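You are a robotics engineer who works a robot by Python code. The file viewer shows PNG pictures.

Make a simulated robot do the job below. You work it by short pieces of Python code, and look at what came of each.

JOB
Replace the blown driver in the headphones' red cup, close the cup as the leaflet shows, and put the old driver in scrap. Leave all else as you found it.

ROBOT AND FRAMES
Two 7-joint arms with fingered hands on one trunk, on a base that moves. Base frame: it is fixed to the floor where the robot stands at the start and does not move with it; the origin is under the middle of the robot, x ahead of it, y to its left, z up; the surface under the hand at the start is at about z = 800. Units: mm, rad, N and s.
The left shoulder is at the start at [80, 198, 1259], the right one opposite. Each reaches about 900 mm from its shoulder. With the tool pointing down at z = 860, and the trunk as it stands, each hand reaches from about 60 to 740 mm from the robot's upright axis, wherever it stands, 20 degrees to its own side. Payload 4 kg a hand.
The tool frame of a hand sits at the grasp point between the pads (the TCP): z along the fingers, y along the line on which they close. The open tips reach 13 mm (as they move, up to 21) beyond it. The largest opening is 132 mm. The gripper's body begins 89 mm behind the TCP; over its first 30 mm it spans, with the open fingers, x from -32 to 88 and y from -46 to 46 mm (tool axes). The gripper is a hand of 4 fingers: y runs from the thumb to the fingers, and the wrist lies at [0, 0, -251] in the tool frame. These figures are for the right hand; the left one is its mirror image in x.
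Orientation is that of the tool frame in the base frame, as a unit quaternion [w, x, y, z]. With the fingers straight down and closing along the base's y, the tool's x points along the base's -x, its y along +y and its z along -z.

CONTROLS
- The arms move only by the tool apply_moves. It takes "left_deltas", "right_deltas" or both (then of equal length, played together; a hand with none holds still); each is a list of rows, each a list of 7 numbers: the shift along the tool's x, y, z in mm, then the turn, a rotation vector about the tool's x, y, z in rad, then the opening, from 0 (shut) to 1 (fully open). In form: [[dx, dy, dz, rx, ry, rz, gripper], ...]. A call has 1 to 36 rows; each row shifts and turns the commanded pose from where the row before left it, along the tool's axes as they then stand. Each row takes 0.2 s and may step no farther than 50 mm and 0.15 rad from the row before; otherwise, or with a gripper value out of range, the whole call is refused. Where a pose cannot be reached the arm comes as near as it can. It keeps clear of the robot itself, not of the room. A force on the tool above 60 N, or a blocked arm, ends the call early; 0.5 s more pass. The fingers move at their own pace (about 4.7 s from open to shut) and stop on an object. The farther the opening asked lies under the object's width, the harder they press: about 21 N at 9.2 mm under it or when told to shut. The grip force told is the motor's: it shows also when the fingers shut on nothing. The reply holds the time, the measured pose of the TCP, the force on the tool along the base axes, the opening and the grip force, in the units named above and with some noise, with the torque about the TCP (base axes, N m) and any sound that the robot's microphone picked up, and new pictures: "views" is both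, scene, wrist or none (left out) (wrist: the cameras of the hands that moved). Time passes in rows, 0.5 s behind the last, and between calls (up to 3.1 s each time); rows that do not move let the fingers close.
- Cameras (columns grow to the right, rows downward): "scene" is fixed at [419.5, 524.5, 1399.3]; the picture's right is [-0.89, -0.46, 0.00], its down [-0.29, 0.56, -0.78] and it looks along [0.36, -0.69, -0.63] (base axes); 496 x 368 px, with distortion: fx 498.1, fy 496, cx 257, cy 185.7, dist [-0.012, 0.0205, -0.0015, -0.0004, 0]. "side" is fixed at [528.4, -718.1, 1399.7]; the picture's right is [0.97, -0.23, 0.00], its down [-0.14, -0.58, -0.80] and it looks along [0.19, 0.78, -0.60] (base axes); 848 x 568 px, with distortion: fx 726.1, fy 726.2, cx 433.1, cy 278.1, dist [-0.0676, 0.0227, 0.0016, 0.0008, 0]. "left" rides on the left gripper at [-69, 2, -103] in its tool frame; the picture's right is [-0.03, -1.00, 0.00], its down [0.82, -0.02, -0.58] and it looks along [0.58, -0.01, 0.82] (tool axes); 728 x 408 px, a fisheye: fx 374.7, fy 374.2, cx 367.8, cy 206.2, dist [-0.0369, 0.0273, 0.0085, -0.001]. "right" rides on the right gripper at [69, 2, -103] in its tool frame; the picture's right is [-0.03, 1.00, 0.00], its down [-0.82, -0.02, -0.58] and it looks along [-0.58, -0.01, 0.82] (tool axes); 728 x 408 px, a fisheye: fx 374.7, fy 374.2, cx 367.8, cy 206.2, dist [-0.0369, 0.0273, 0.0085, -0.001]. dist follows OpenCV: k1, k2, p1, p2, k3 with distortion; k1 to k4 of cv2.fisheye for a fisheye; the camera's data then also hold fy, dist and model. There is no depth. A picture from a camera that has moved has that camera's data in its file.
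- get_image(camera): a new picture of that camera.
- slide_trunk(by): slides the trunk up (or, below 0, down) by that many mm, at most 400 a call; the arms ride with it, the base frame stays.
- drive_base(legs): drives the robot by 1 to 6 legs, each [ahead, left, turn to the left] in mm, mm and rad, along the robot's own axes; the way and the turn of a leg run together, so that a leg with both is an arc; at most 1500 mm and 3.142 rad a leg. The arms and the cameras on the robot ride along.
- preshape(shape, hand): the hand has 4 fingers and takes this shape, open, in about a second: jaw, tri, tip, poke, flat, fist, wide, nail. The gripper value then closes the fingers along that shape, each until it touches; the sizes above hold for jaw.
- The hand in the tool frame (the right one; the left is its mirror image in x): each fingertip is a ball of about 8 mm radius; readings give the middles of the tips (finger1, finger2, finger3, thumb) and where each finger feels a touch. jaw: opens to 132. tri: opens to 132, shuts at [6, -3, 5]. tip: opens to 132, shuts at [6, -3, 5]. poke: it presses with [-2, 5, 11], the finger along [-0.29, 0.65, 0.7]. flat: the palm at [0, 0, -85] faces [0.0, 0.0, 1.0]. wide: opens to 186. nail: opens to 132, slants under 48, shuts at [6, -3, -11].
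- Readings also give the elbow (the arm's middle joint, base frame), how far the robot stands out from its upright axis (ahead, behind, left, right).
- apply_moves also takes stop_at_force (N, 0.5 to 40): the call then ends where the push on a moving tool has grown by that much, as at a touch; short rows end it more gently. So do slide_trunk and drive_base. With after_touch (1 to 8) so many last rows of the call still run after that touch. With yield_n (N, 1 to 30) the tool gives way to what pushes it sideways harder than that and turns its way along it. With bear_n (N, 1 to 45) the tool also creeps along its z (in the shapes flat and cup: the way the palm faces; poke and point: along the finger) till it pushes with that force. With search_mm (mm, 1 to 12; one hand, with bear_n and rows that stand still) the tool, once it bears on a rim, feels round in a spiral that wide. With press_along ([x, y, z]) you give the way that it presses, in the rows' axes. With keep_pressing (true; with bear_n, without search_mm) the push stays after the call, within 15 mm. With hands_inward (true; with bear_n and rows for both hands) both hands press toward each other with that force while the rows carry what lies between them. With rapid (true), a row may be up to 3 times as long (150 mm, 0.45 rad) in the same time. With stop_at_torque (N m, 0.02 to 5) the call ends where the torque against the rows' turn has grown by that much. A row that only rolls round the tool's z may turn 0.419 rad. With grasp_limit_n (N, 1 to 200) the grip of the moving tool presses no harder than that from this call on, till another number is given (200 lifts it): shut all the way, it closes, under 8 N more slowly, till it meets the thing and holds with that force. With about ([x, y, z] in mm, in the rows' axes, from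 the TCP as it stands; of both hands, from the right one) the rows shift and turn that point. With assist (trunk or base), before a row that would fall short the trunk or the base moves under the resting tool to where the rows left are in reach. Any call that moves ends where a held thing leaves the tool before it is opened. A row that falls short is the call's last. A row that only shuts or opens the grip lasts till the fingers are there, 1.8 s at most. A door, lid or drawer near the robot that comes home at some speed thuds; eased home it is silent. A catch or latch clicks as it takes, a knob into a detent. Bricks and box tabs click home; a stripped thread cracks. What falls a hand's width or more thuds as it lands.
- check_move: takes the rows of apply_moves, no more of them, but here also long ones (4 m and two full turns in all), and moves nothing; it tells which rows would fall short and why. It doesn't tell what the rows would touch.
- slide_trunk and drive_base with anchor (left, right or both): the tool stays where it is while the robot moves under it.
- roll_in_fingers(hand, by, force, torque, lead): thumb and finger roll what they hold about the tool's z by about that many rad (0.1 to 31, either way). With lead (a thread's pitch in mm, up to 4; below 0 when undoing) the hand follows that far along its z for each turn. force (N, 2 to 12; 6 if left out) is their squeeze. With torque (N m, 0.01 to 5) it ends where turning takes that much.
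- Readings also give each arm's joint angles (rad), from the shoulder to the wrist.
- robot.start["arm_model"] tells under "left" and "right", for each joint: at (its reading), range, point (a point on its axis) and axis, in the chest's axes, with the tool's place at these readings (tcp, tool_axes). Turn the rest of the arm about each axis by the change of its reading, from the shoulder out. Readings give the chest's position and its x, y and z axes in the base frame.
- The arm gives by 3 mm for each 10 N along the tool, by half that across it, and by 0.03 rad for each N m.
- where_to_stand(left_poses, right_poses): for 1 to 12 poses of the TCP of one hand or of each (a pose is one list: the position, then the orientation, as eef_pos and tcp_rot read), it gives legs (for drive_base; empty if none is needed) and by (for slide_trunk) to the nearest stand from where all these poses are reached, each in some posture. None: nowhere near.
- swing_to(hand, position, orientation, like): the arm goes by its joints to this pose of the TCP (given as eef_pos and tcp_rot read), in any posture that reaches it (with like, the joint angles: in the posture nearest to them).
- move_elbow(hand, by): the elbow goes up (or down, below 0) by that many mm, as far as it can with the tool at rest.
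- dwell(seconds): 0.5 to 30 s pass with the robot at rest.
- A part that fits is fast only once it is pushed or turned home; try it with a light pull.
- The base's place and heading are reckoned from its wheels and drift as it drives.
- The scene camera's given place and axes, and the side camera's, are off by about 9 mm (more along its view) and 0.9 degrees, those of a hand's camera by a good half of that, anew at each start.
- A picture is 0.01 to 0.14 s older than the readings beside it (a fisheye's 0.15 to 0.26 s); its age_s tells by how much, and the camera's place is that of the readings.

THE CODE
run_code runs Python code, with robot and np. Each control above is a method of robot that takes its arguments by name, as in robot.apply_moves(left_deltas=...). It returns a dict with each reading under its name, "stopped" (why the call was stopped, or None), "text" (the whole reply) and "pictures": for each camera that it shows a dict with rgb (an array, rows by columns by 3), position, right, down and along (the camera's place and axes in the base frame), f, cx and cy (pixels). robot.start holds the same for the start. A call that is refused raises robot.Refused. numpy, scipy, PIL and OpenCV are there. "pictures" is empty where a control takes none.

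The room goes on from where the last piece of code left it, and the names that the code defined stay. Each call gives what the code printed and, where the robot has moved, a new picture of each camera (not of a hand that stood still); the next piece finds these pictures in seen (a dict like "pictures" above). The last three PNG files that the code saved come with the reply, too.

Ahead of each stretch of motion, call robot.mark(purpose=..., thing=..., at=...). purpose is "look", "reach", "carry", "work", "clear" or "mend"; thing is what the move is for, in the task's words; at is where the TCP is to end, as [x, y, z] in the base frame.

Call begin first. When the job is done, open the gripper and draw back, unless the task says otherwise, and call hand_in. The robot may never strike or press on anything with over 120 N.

Request:
begin()

```text
The code runs in /workdir/runs/start0.
clock: 0.0
left_eef_pos: [440.6, 134.5, 929.7]
left_tcp_rot: [0.0, 0.0, 1.0, 0.0]
left_contact_force: [0.5, 0.0, -0.4]
left_torque: [0.02, 0.04, -0.01]
left_width: 131.8
left_finger_force: 0.0
left_shape: jaw
left_fingertips: [[-17.5, 74.0, 5.6], [18.3, 74.2, 4.6], [18.4, -74.2, 5.1], [-18.1, -74.0, 6.1]]
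left_joint angles: [-0.176, -0.559, 1.644, 0.974, 1.857, 2.85, -2.679]
left_elbow: [155.8, 185.9, 1070.9]
right_eef_pos: [488.4, -227.6, 929.1]
right_tcp_rot: [0.0, 0.0, 1.0, 0.0]
right_contact_force: [0.7, -0.3, 0.2]
right_torque: [0.01, 0.0, 0.01]
right_width: 132.0
right_finger_force: 0.0
right_shape: jaw
right_fingertips: [[17.9, 73.3, 6.0], [-17.7, 74.4, 4.5], [-18.2, -74.0, 5.5], [18.4, -74.3, 5.3]]
right_joint angles: [0.072, -0.29, 1.482, 0.871, 1.847, 2.861, 0.204]
right_elbow: [202.2, -206.4, 1070.1]
trunk travel left (down, up): [-669.0, 171.0]
robot x, y, heading: [-1.3, -3.8, 0.002]
stands out: [542.0, 275.0, 276.0, 310.0]
chest position: [2.8, -0.5, 1258.9]
chest axes: [[1.0, 0.0, -0.0018], [0.0, 1.0, 0.0002], [0.0018, -0.0002, 1.0]]
at 0 s; pictures: scene, right, left, side
```

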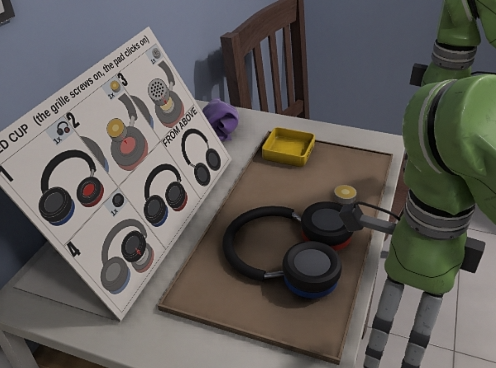

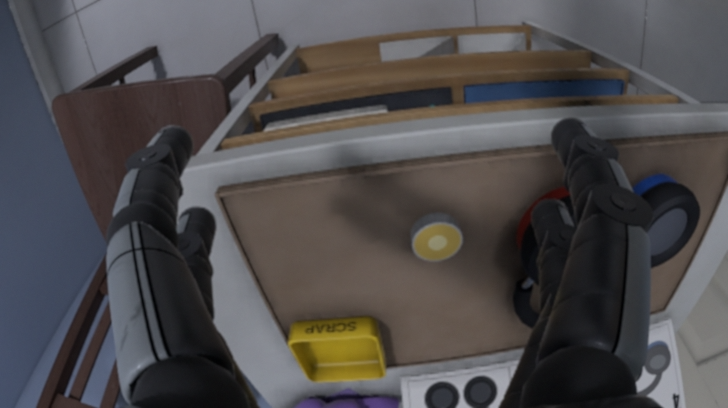

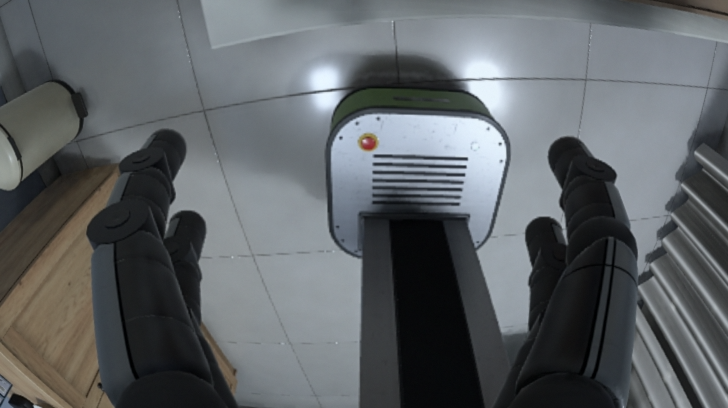

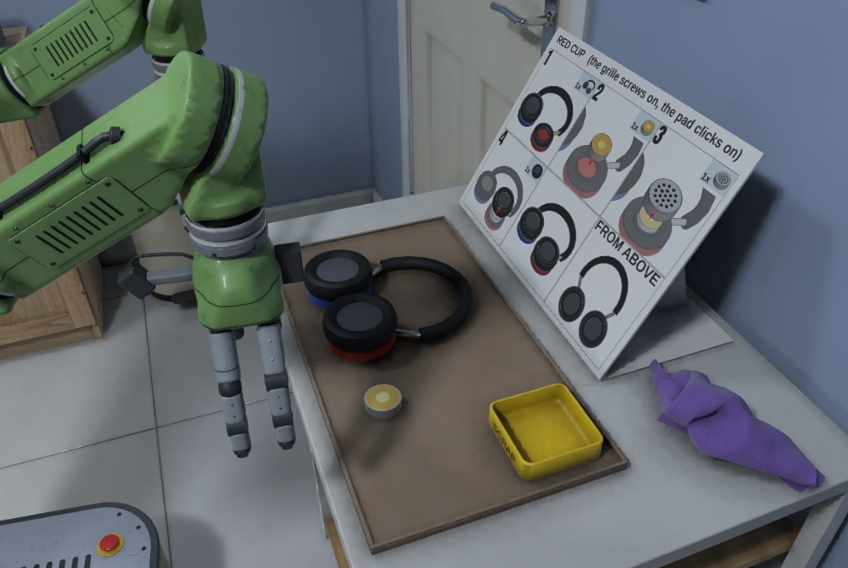

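```python
from PIL import Image
import cv2, os
print(os.getcwd(), os.listdir('.'))
P=robot.start['pictures']
for k,v in P.items():
    print(k,{a:(b if a!='rgb' else b.shape) for a,b in v.items()})
print(robot.start.keys())
def crop(pic,box,s,name):
    im=Image.fromarray(pic['rgb'] if isinstance(pic,dict) else pic).crop(box)
    im=im.resize((int(im.width*s),int(im.height*s)),Image.LANCZOS); im.save(name)
crop(P['side'],(450,20,780,390),3.5,'a.png')
crop(P['scene'],(0,20,250,330),4,'b.png')
crop(P['side'],(280,220,640,500),3.5,'c.png')
print(robot.start['arm_model'])
```

```text
/workdir/runs/start0 ['now.json', '.link', '.new', '.mark', '.shown', 'printed.txt', 'pics']
scene {'position': array([ 419.5,  524.5, 1399.3]), 'right': array([-0.8889, -0.458 ,  0.    ]), 'down': array([-0.2871,  0.5573, -0.7791]), 'along': array([ 0.3569, -0.6926, -0.6269]), 'f': 498.1, 'cx': 257.0, 'cy': 185.7, 'fy': 496.0, 'dist': array([-0.012 ,  0.0205, -0.0015, -0.0004,  0.    ]), 'model': 'radial', 'age_s': 0.022, 'rgb': (368, 496, 3)}
right {'position': array([ 419.9, -225.2, 1034.2]), 'right': array([ 2.620e-02,  9.997e-01, -3.000e-04]), 'down': array([ 0.816 , -0.0212,  0.5776]), 'along': array([ 0.5774, -0.0155, -0.8163]), 'f': 374.7, 'cx': 367.8, 'cy': 206.2, 'fy': 374.2, 'dist': array([-0.0369,  0.0273,  0.0085, -0.001 ]), 'model': 'fisheye', 'age_s': 0.242, 'rgb': (408, 728, 3)}
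left {'position': array([ 510. ,  135.6, 1034.3]), 'right': array([ 2.570e-02, -9.997e-01,  1.000e-04]), 'down': array([-0.8162, -0.0209,  0.5775]), 'along': array([-0.5773, -0.0149, -0.8164]), 'f': 374.7, 'cx': 367.8, 'cy': 206.2, 'fy': 374.2, 'dist': array([-0.0369,  0.0273,  0.0085, -0.001 ]), 'model': 'fisheye', 'age_s': 0.216, 'rgb': (408, 728, 3)}
side {'position': array([ 528.4, -718.1, 1399.7]), 'right': array([ 0.9721, -0.2345,  0.    ]), 'down': array([-0.14  , -0.5804, -0.8022]), 'along': array([ 0.1881,  0.7798, -0.5971]), 'f': 726.1, 'cx': 433.1, 'cy': 278.1, 'fy': 726.2, 'dist': array([-0.0676,  0.0227,  0.0016,  0.0008,  0.    ]), 'model': 'radial', 'age_s': 0.033, 'rgb': (568, 848, 3)}
dict_keys(['stopped', 'text', 'clock', 'left_eef_pos', 'left_tcp_rot', 'left_contact_force', 'left_torque', 'left_width', 'left_finger_force', 'left_shape', 'left_fingertips', 'left_joint angles', 'left_elbow', 'right_eef_pos', 'right_tcp_rot', 'right_contact_force', 'right_torque', 'right_width', 'right_finger_force', 'right_shape', 'right_fingertips', 'right_joint angles', 'right_elbow', 'trunk travel left (down, up)', 'robot x, y, heading', 'stands out', 'chest position', 'chest axes', 'pictures', 'arm_model'])
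{'left': {'at': [-0.17558, -0.55885, 1.64427, 0.97372, 1.85703, 2.84942, -2.67978], 'range': [[-1.8675, 1.8675], [-1.15192, 2.16421], [-0.45379, 1.65806], [0.03491, 2.56563], [-2.86234, 2.86234], [-2.86234, 2.86234], [-3.00197, 3.00197]], 'point': [[77.5, 197.8, 100.3], [77.7, 197.8, 0.2], [-9.7, 213.3, -142.3], [153.2, 184.4, -188.5], [254.7, 166.4, -174.3], [435.0, 134.5, -76.6], [435.2, 134.4, -146.6]], 'axis': [[-0.0018, 0.0002, 1.0], [-0.1746, -0.9846, -0.0001], [-0.1746, -0.9846, -0.0001], [-0.1746, -0.9846, -0.0001], [-0.8687, 0.1541, -0.4708], [-0.7769, 0.386, 0.4974], [-0.0033, 0.0006, 1.0]], 'slides': [False, False, False, False, False, False, False], 'tcp': [435.8, 134.3, -328.0], 'tool_axes': [[-1.0, -0.0002, -0.0033], [-0.0002, 1.0, -0.0006], [0.0033, -0.0006, -1.0]]}, 'right': {'at': [0.07226, -0.28972, 1.48109, 0.87057, 1.84673, 2.86077, 0.20368], 'range': [[-1.8675, 1.8675], [-1.15192, 2.16421], [-0.45379, 1.65806], [0.03491, 2.56563], [-2.86234, 2.86234], [-2.86234, 2.86234], [-3.00197, 3.00197]], 'point': [[77.5, -197.2, 100.4], [77.7, -197.3, 0.3], [30.1, -193.8, -160.7], [199.1, -206.1, -189.2], [301.9, -213.5, -174.7], [484.2, -226.7, -76.5], [484.4, -226.7, -146.5]], 'axis': [[0.0018, -0.0002, -1.0], [-0.0721, -0.9974, 0.0001], [-0.0721, -0.9974, 0.0001], [-0.0721, -0.9974, 0.0001], [0.8787, -0.0635, 0.4732], [0.8497, 0.175, -0.4974], [0.0033, 0.0001, -1.0]], 'slides': [False, False, False, False, False, False, False], 'tcp': [485.0, -226.6, -327.9], 'tool_axes': [[-1.0, 0.0002, -0.0033], [0.0002, 1.0, 0.0001], [0.0033, 0.0001, -1.0]]}}
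at 0 s; pictures: a.png, b.png, c.png
```

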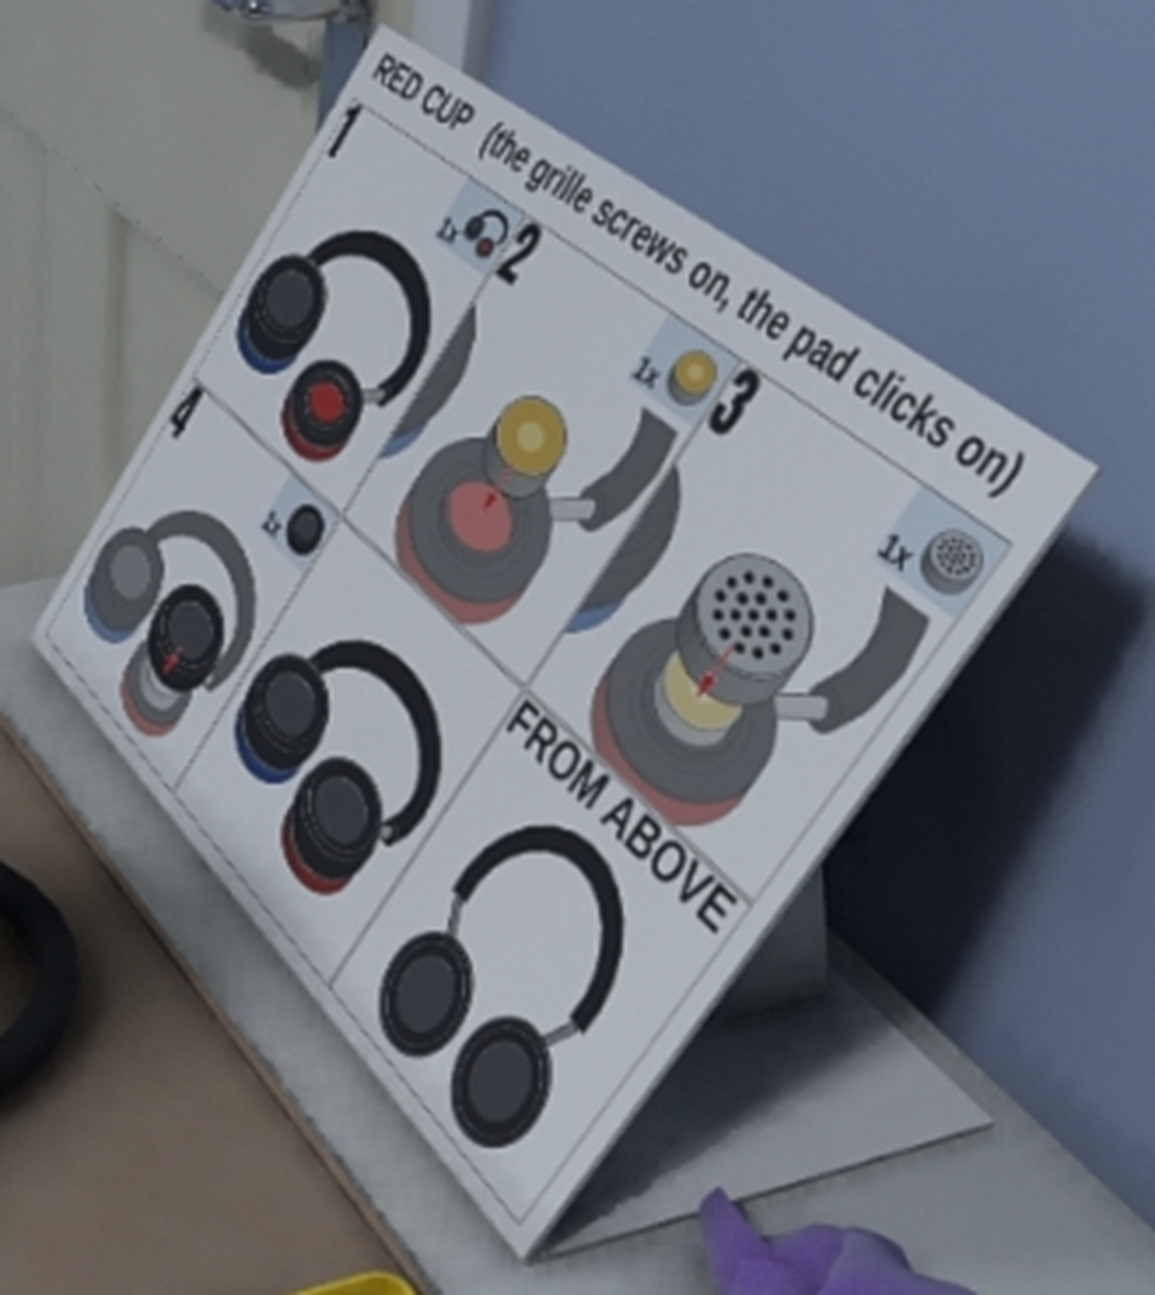

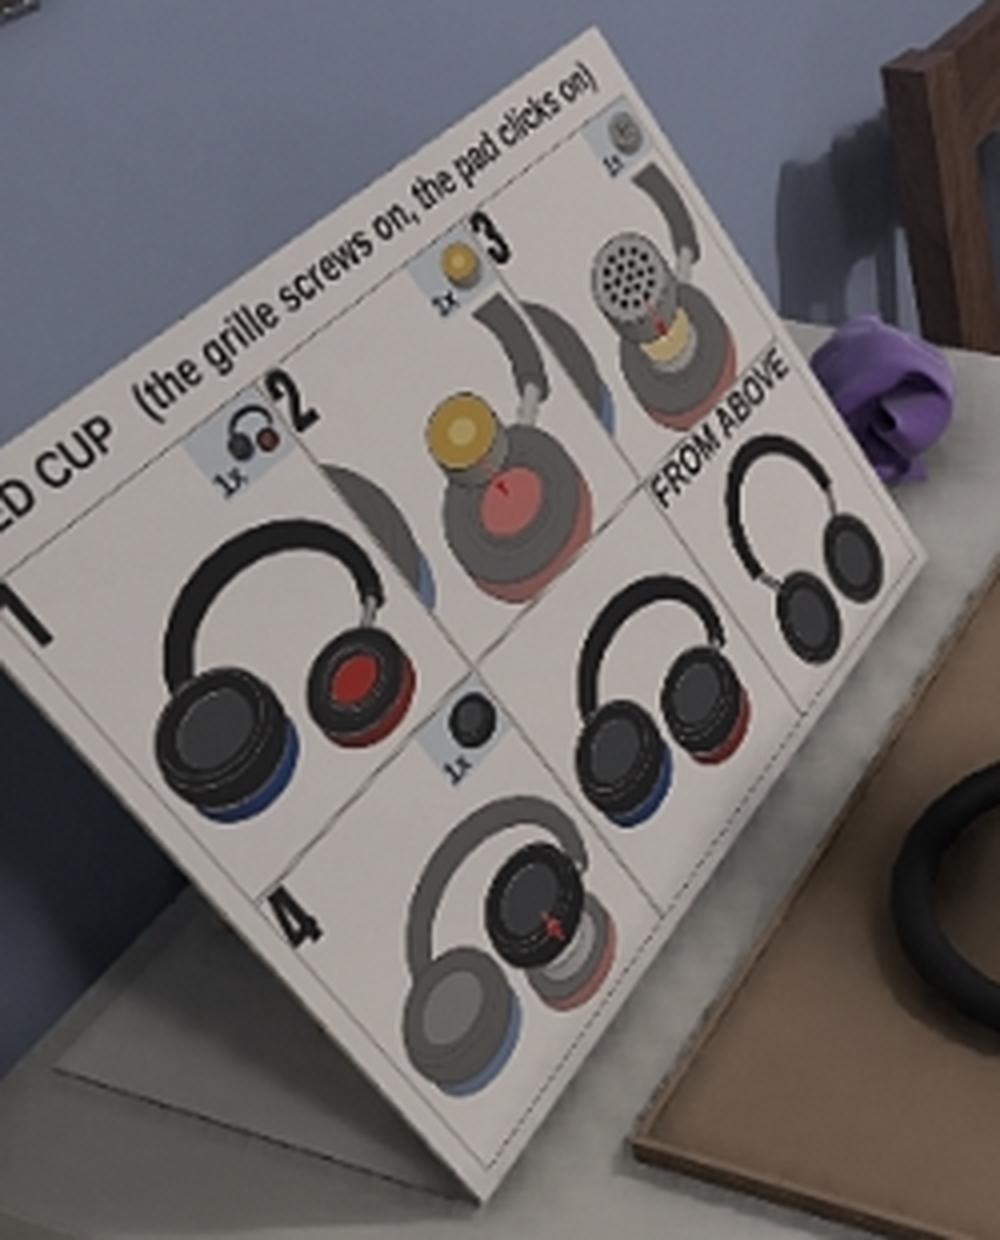

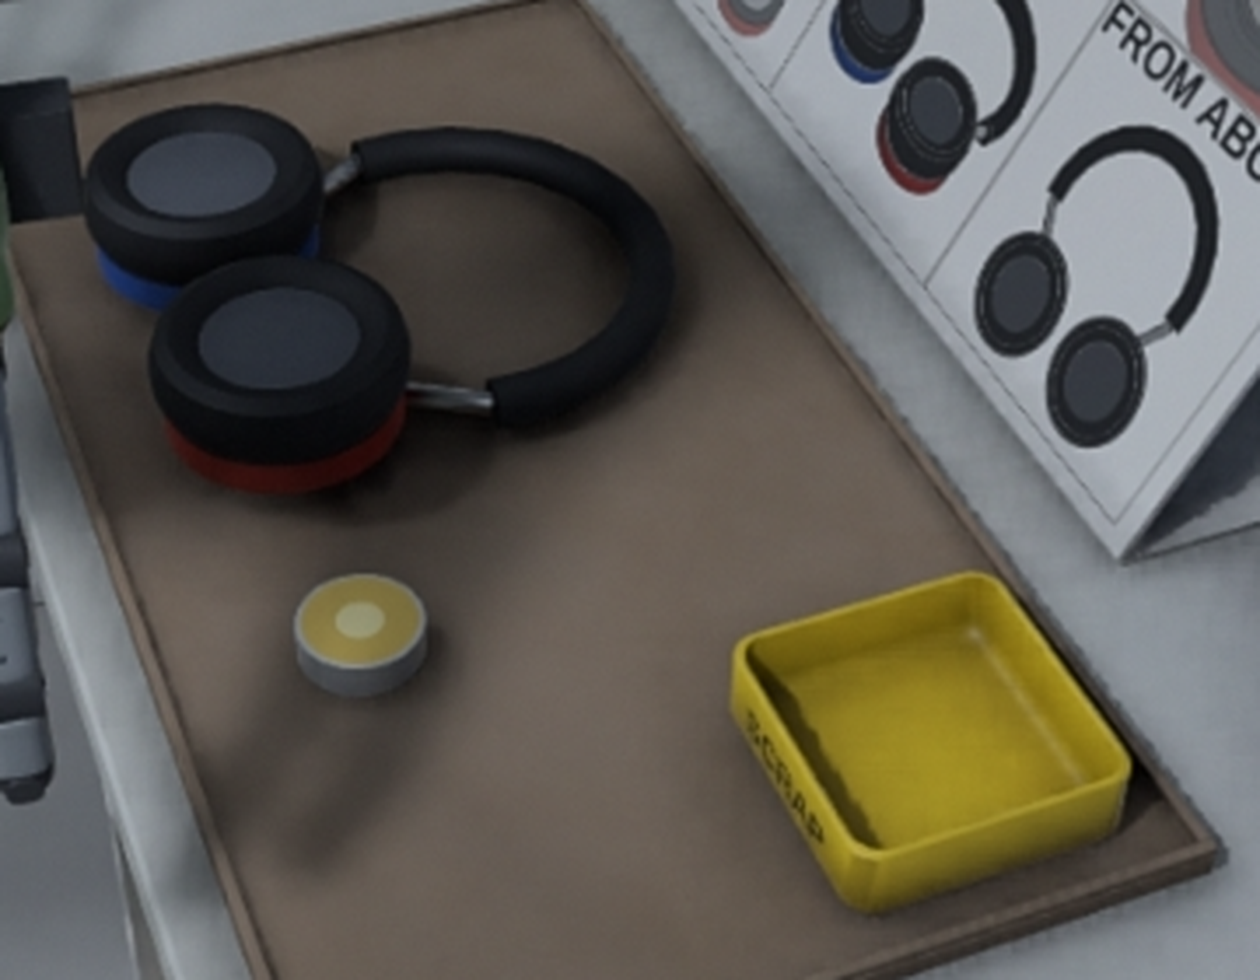

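```python
from scipy.spatial.transform import Rotation as Rot
from scipy.optimize import least_squares
def KK(c): return np.array([[c['f'],0,c['cx']],[0,c['fy'],c['cy']],[0,0,1.]])
def RR(c): return np.array([c['right'],c['down'],c['along']],float)
def ray(c,uv):
    p=np.array(uv,float).reshape(-1,1,2)
    if c['model']=='fisheye': n=cv2.fisheye.undistortPoints(p,KK(c),np.array(c['dist'],float))
    else: n=cv2.undistortPoints(p,KK(c),np.array(c['dist'],float))
    n=n.reshape(-1,2); d=np.c_[n,np.ones(len(n))]@RR(c)
    d/=np.linalg.norm(d,axis=1)[:,None]
    return d if np.ndim(uv)>1 else d[0]
def proj(c,X):
    X=np.array(X,float); q=((X.reshape(-1,3)-c['position'])@RR(c).T).reshape(-1,1,3)
    if c['model']=='fisheye': u,_=cv2.fisheye.projectPoints(q,np.zeros(3),np.zeros(3),KK(c),np.array(c['dist'],float))
    else: u,_=cv2.projectPoints(q,np.zeros(3),np.zeros(3),KK(c),np.array(c['dist'],float))
    u=u.reshape(-1,2); return u if X.ndim>1 else u[0]
def onz(c,uv,z):
    d=ray(c,uv); t=(z-c['position'][2])/d[...,2]
    return c['position']+d*(t[...,None] if d.ndim>1 else t)
def tri(obs):
    A=np.zeros((3,3));b=np.zeros(3)
    for c,uv in obs:
        d=ray(c,uv);M=np.eye(3)-np.outer(d,d);A+=M;b+=M@c['position']
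    X=np.linalg.solve(A,b)
    return X.round(1),[np.round(proj(c,X)-uv,1) for c,uv in obs]
def avg(cam,n=6):
    L=[robot.get_image(camera=cam)['pictures'][cam] for i in range(n)]
    c=dict(L[-1]); c['rgb']=np.mean([l['rgb'].astype(float) for l in L],0).round().astype(np.uint8)
    for k in ['position','right','down','along']: c[k]=np.mean([l[k] for l in L],0)
    return c
from PIL import ImageDraw
def crop(pic,box,s,name,gam=1.0,pts=None,grid=20):
    a=pic['rgb'] if isinstance(pic,dict) else pic
    a=(255*(a/255.)**gam).astype(np.uint8)
    im=Image.fromarray(a).crop(box)
    im=im.resize((int(im.width*s),int(im.height*s)),Image.BICUBIC)
    d=ImageDraw.Draw(im)
    if grid:
        for u in range((box[0]//grid+1)*grid,box[2],grid):
            x=(u+.5-box[0])*s; d.line([x,0,x,8],fill='cyan'); d.text((x+2,8),str(u),fill='cyan')
        for v in range((box[1]//grid+1)*grid,box[3],grid):
            y=(v+.5-box[1])*s; d.line([0,y,8,y],fill='cyan'); d.text((10,y-5),str(v),fill='cyan')
    if pts is not None:
        for u,v in pts:
            x=(u+.5-box[0])*s;y=(v+.5-box[1])*s; d.ellipse([x-1,y-1,x+1,y+1],fill='lime')
    im.save(name)
r=robot.get_image(camera='side'); print(r['text'])
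S0=avg('side');C0=avg('scene');R0=avg('right')
print(robot.get_image(camera='side')['text'])
crop(S0,(290,235,490,435),6,'a.png',0.6)
crop(C0,(210,170,380,310),7,'b.png',0.6)
crop(R0,(380,140,728,350),3.5,'c.png',0.6)
```

```text
taken
taken
at 0 s; pictures: a.png, b.png, c.png
```

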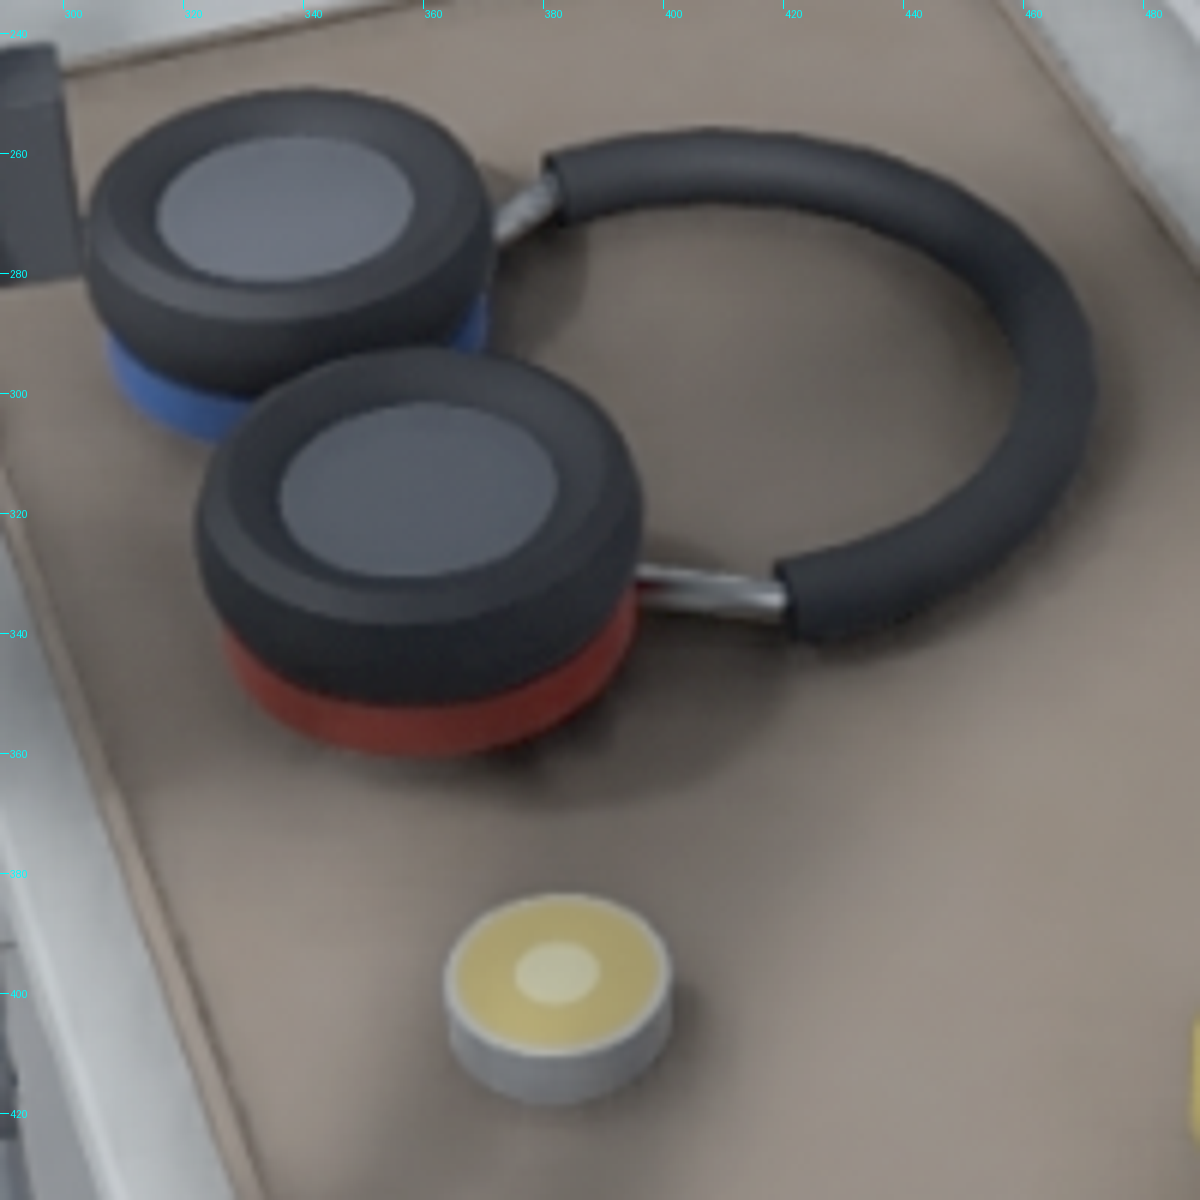

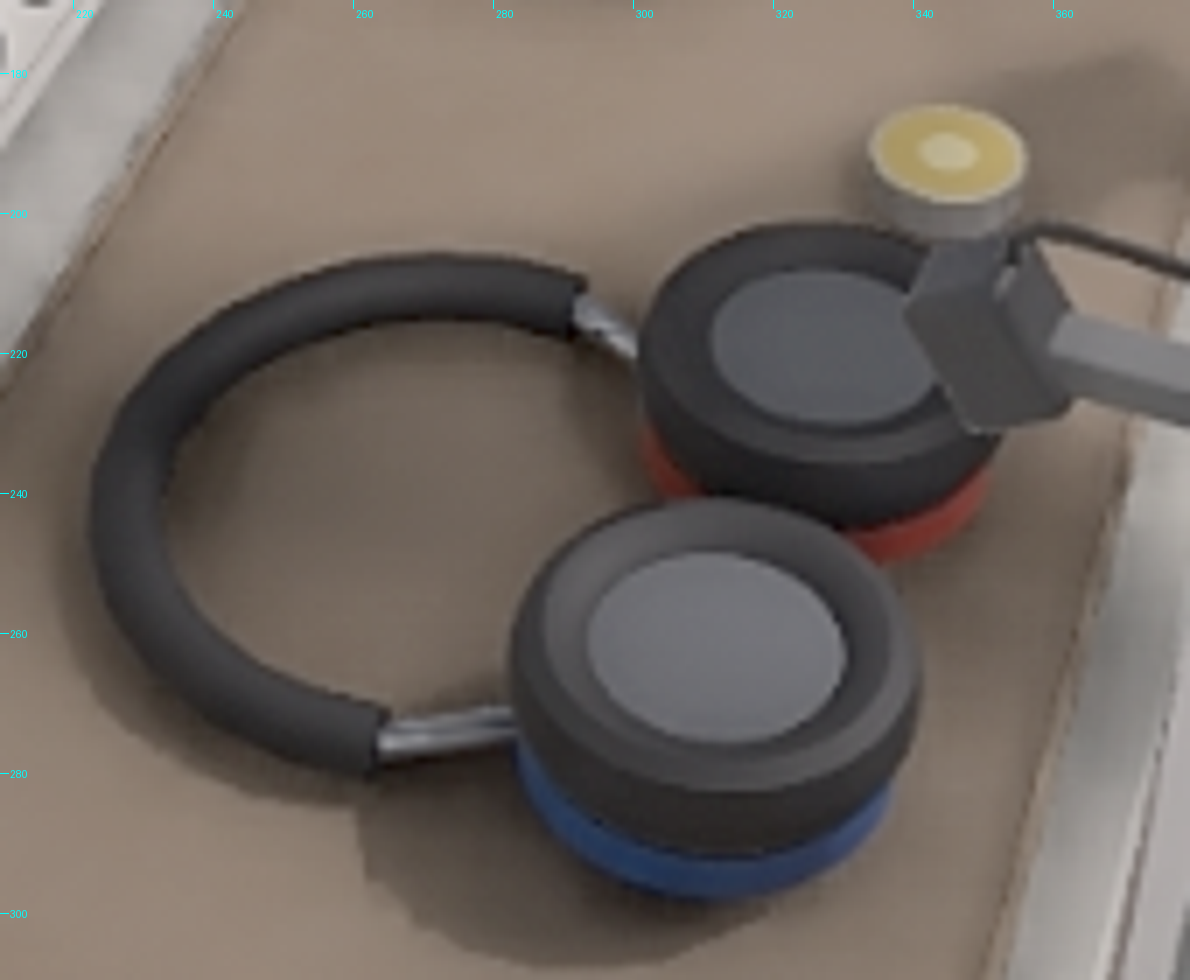

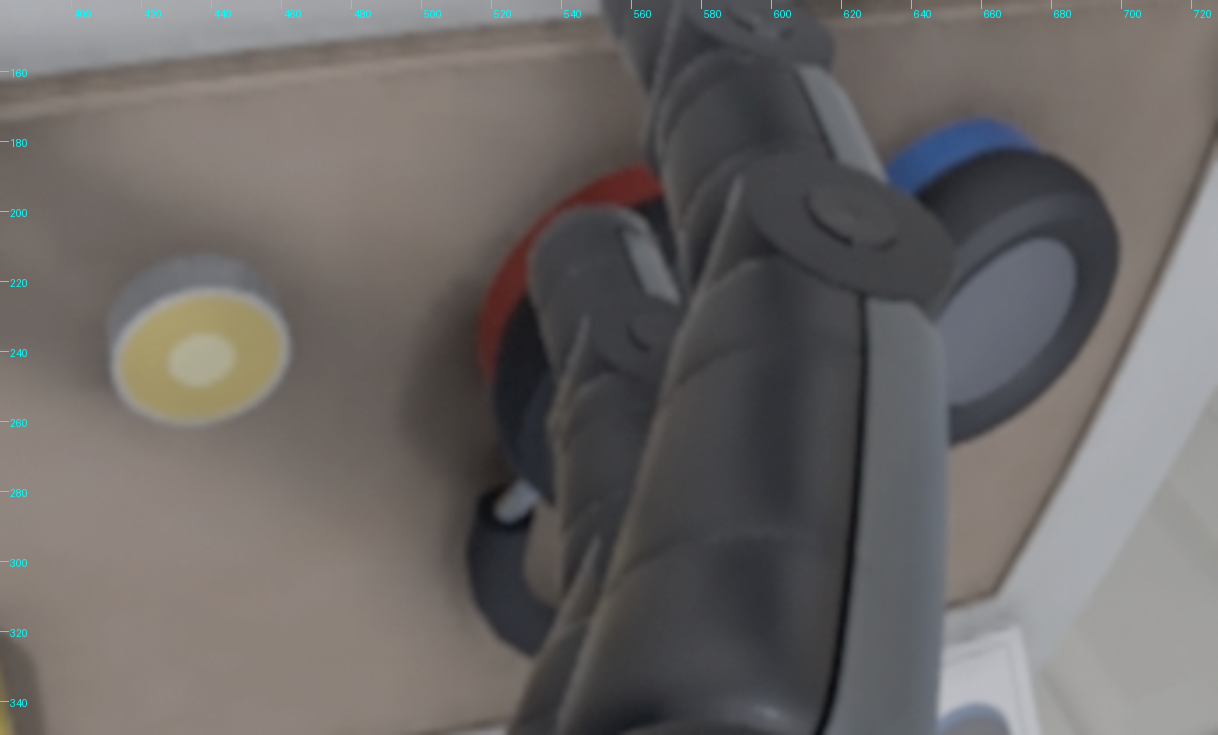

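```python
def px(box,s,x,y): return np.array([box[0]+x/s-.5,box[1]+y/s-.5])
sa=lambda x,y:px((290,235),6,x,y); ca=lambda x,y:px((210,170),7,x,y); ra=lambda x,y:px((380,140),3.5,x,y)
print('drv',tri([(S0,sa(557,973)),(C0,ca(948,153)),(R0,ra(201,358))]))
print('drv',tri([(S0,sa(557,973)),(C0,ca(948,153))]))
print('red',tri([(S0,sa(419,489)),(C0,ca(829,347))]))
print('blue',tri([(S0,sa(286,209)),(C0,ca(717,647))]))
print('blue',tri([(S0,sa(286,209)),(C0,ca(717,647)),(R0,ra(1000,322))]))
crop(S0,(200,380,660,568),2.8,'a.png',0.6)
crop(C0,(100,100,496,368),3.3,'b.png',0.6)
crop(R0,(100,100,500,408),3.2,'c.png',0.6)
```

```text
drv (array([ 601.3, -173. ,  825.8]), [array([-2. ,  5.6]), array([-1.4, -2.5]), array([7.3, 0. ])])
drv (array([ 600.8, -167.2,  826.5]), [array([-3.5,  1.4]), array([-2.1, -0.9])])
red (array([594.1, -56.6, 851.9]), [array([-3.6,  1.4]), array([-2.6, -1.2])])
blue (array([581.1,  42.5, 852.3]), [array([-3.2,  1.2]), array([-2.7, -1.3])])
blue (array([584.2,  35.3, 847.7]), [array([0.2, 7. ]), array([-2.9, -3. ]), array([ 9.4, -1.2])])
at 0 s; pictures: a.png, b.png, c.png
```

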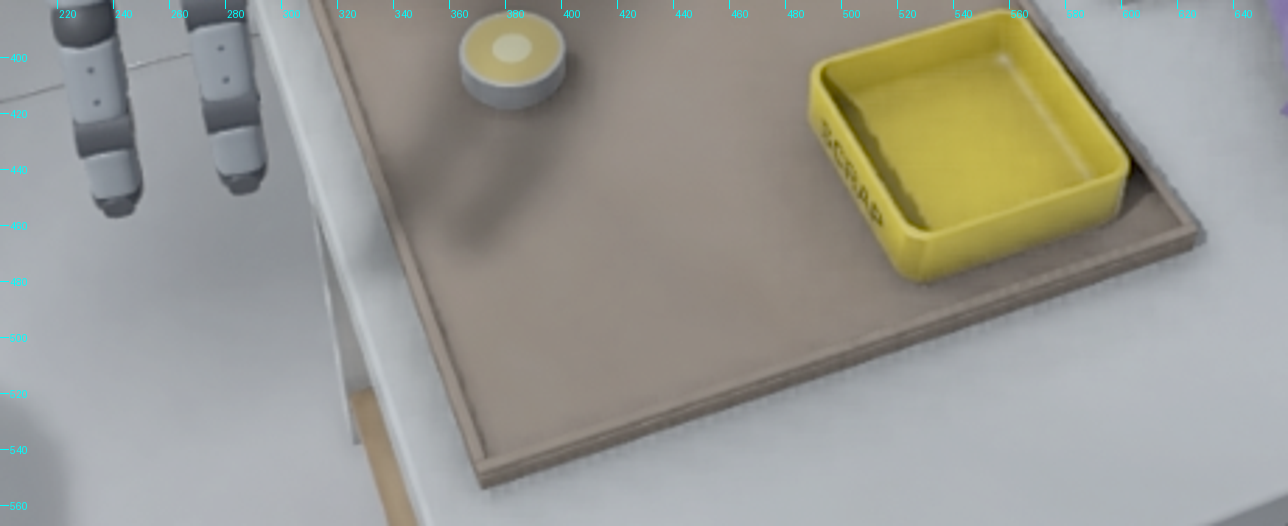

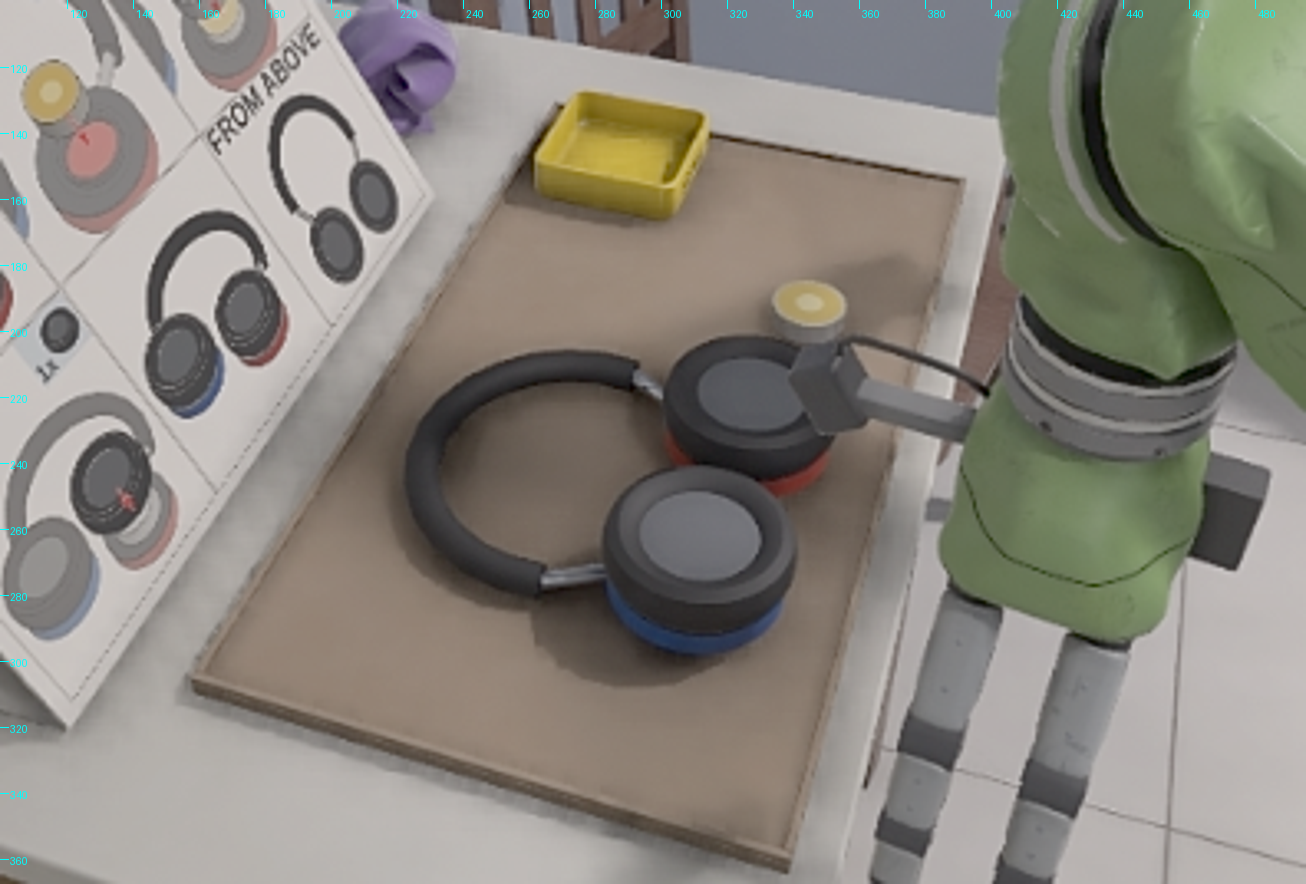

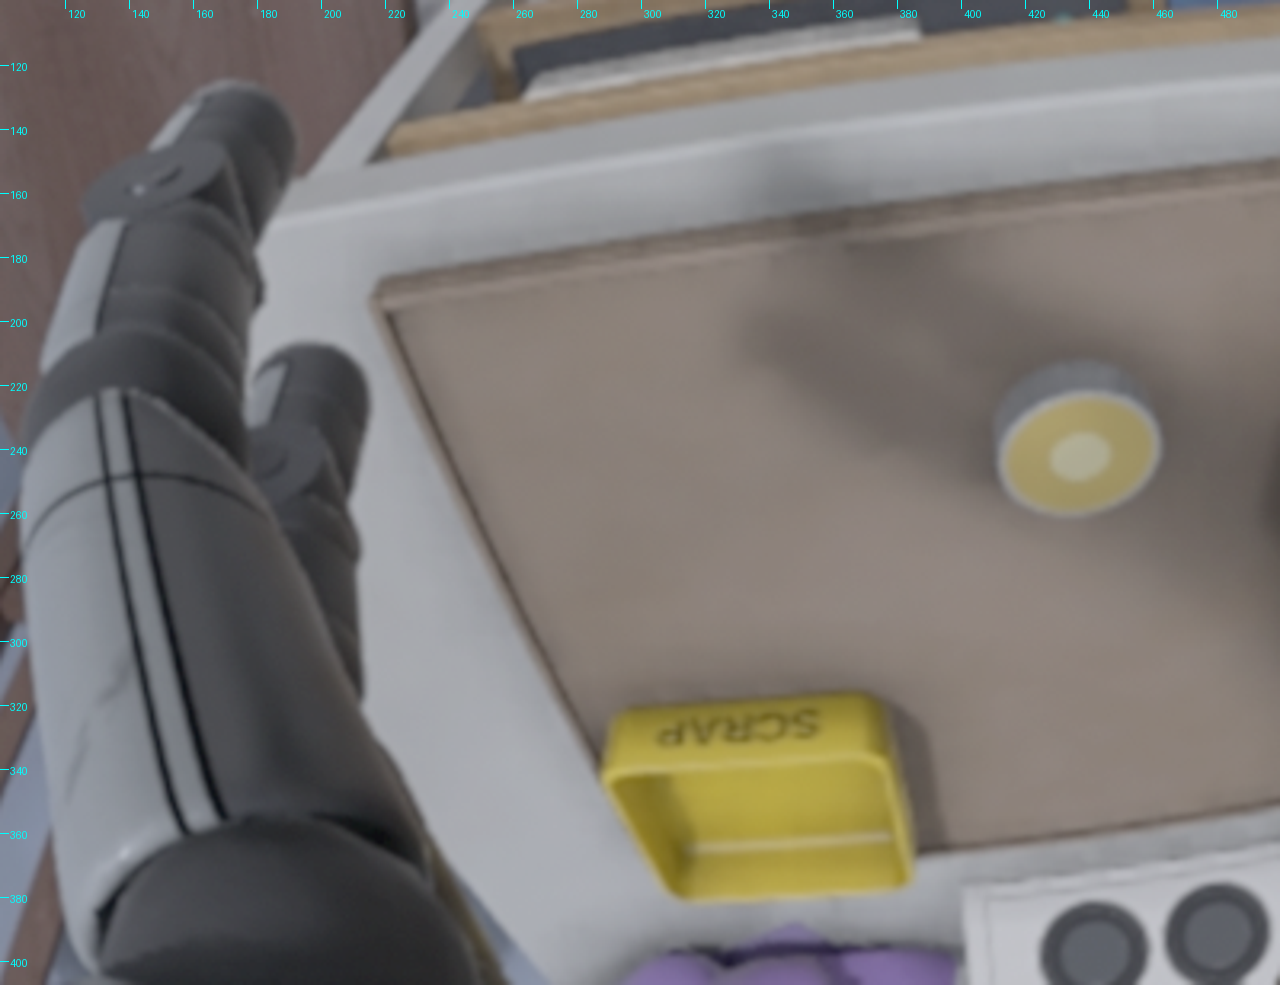

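```python
st=robot.start
def Rq(q): return Rot.from_quat([q[1],q[2],q[3],q[0]]).as_matrix()
def tips(r,h): return np.array(r[h+'_eef_pos'])+np.array(r[h+'_fingertips'])@Rq(r[h+'_tcp_rot']).T
print(st['right_eef_pos'],st['right_tcp_rot'],tips(st,'right'))
def sph(c,X,rad,n=40):
    d=X-c['position'];d/=np.linalg.norm(d);a=np.cross(d,[1,0,0.1]);a/=np.linalg.norm(a);b=np.cross(d,a)
    t=np.linspace(0,2*np.pi,n,endpoint=False)
    return proj(c,X+rad*(np.outer(np.cos(t),a)+np.outer(np.sin(t),b)))
pts=np.vstack([sph(R0,t,8) for t in tips(st,'right')])
crop(R0,(130,100,250,250),5,'t1.png',0.6,pts);crop(R0,(510,100,630,250),5,'t2.png',0.6,pts)
def hcat(names,out):
    ims=[Image.open(n) for n in names];W=sum(i.width for i in ims);H=max(i.height for i in ims)
    o=Image.new('RGB',(W,H));x=0
    for i in ims:o.paste(i,(x,0));x+=i.width
    for n in names: os.remove(n)
    o.save(out)
hcat(['t1.png','t2.png'],'a.png')
pts=np.vstack([sph(S0,t,8) for t in tips(st,'right')])
crop(S0,(200,300,310,470),5,'t1.png',0.6,pts);crop(S0,(420,180,640,400),4,'t2.png',0.6)
hcat(['t1.png','t2.png'],'b.png')
crop(R0,(390,290,728,408),4,'c.png',0.7)
```

```text
[488.4, -227.6, 929.1] [0.0, 0.0, 1.0, 0.0] [[ 470.5 -154.3  923.1]
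 [ 506.1 -153.2  924.6]
 [ 506.6 -301.6  923.6]
 [ 470.  -301.9  923.8]]
at 0 s; pictures: a.png, b.png, c.png
```

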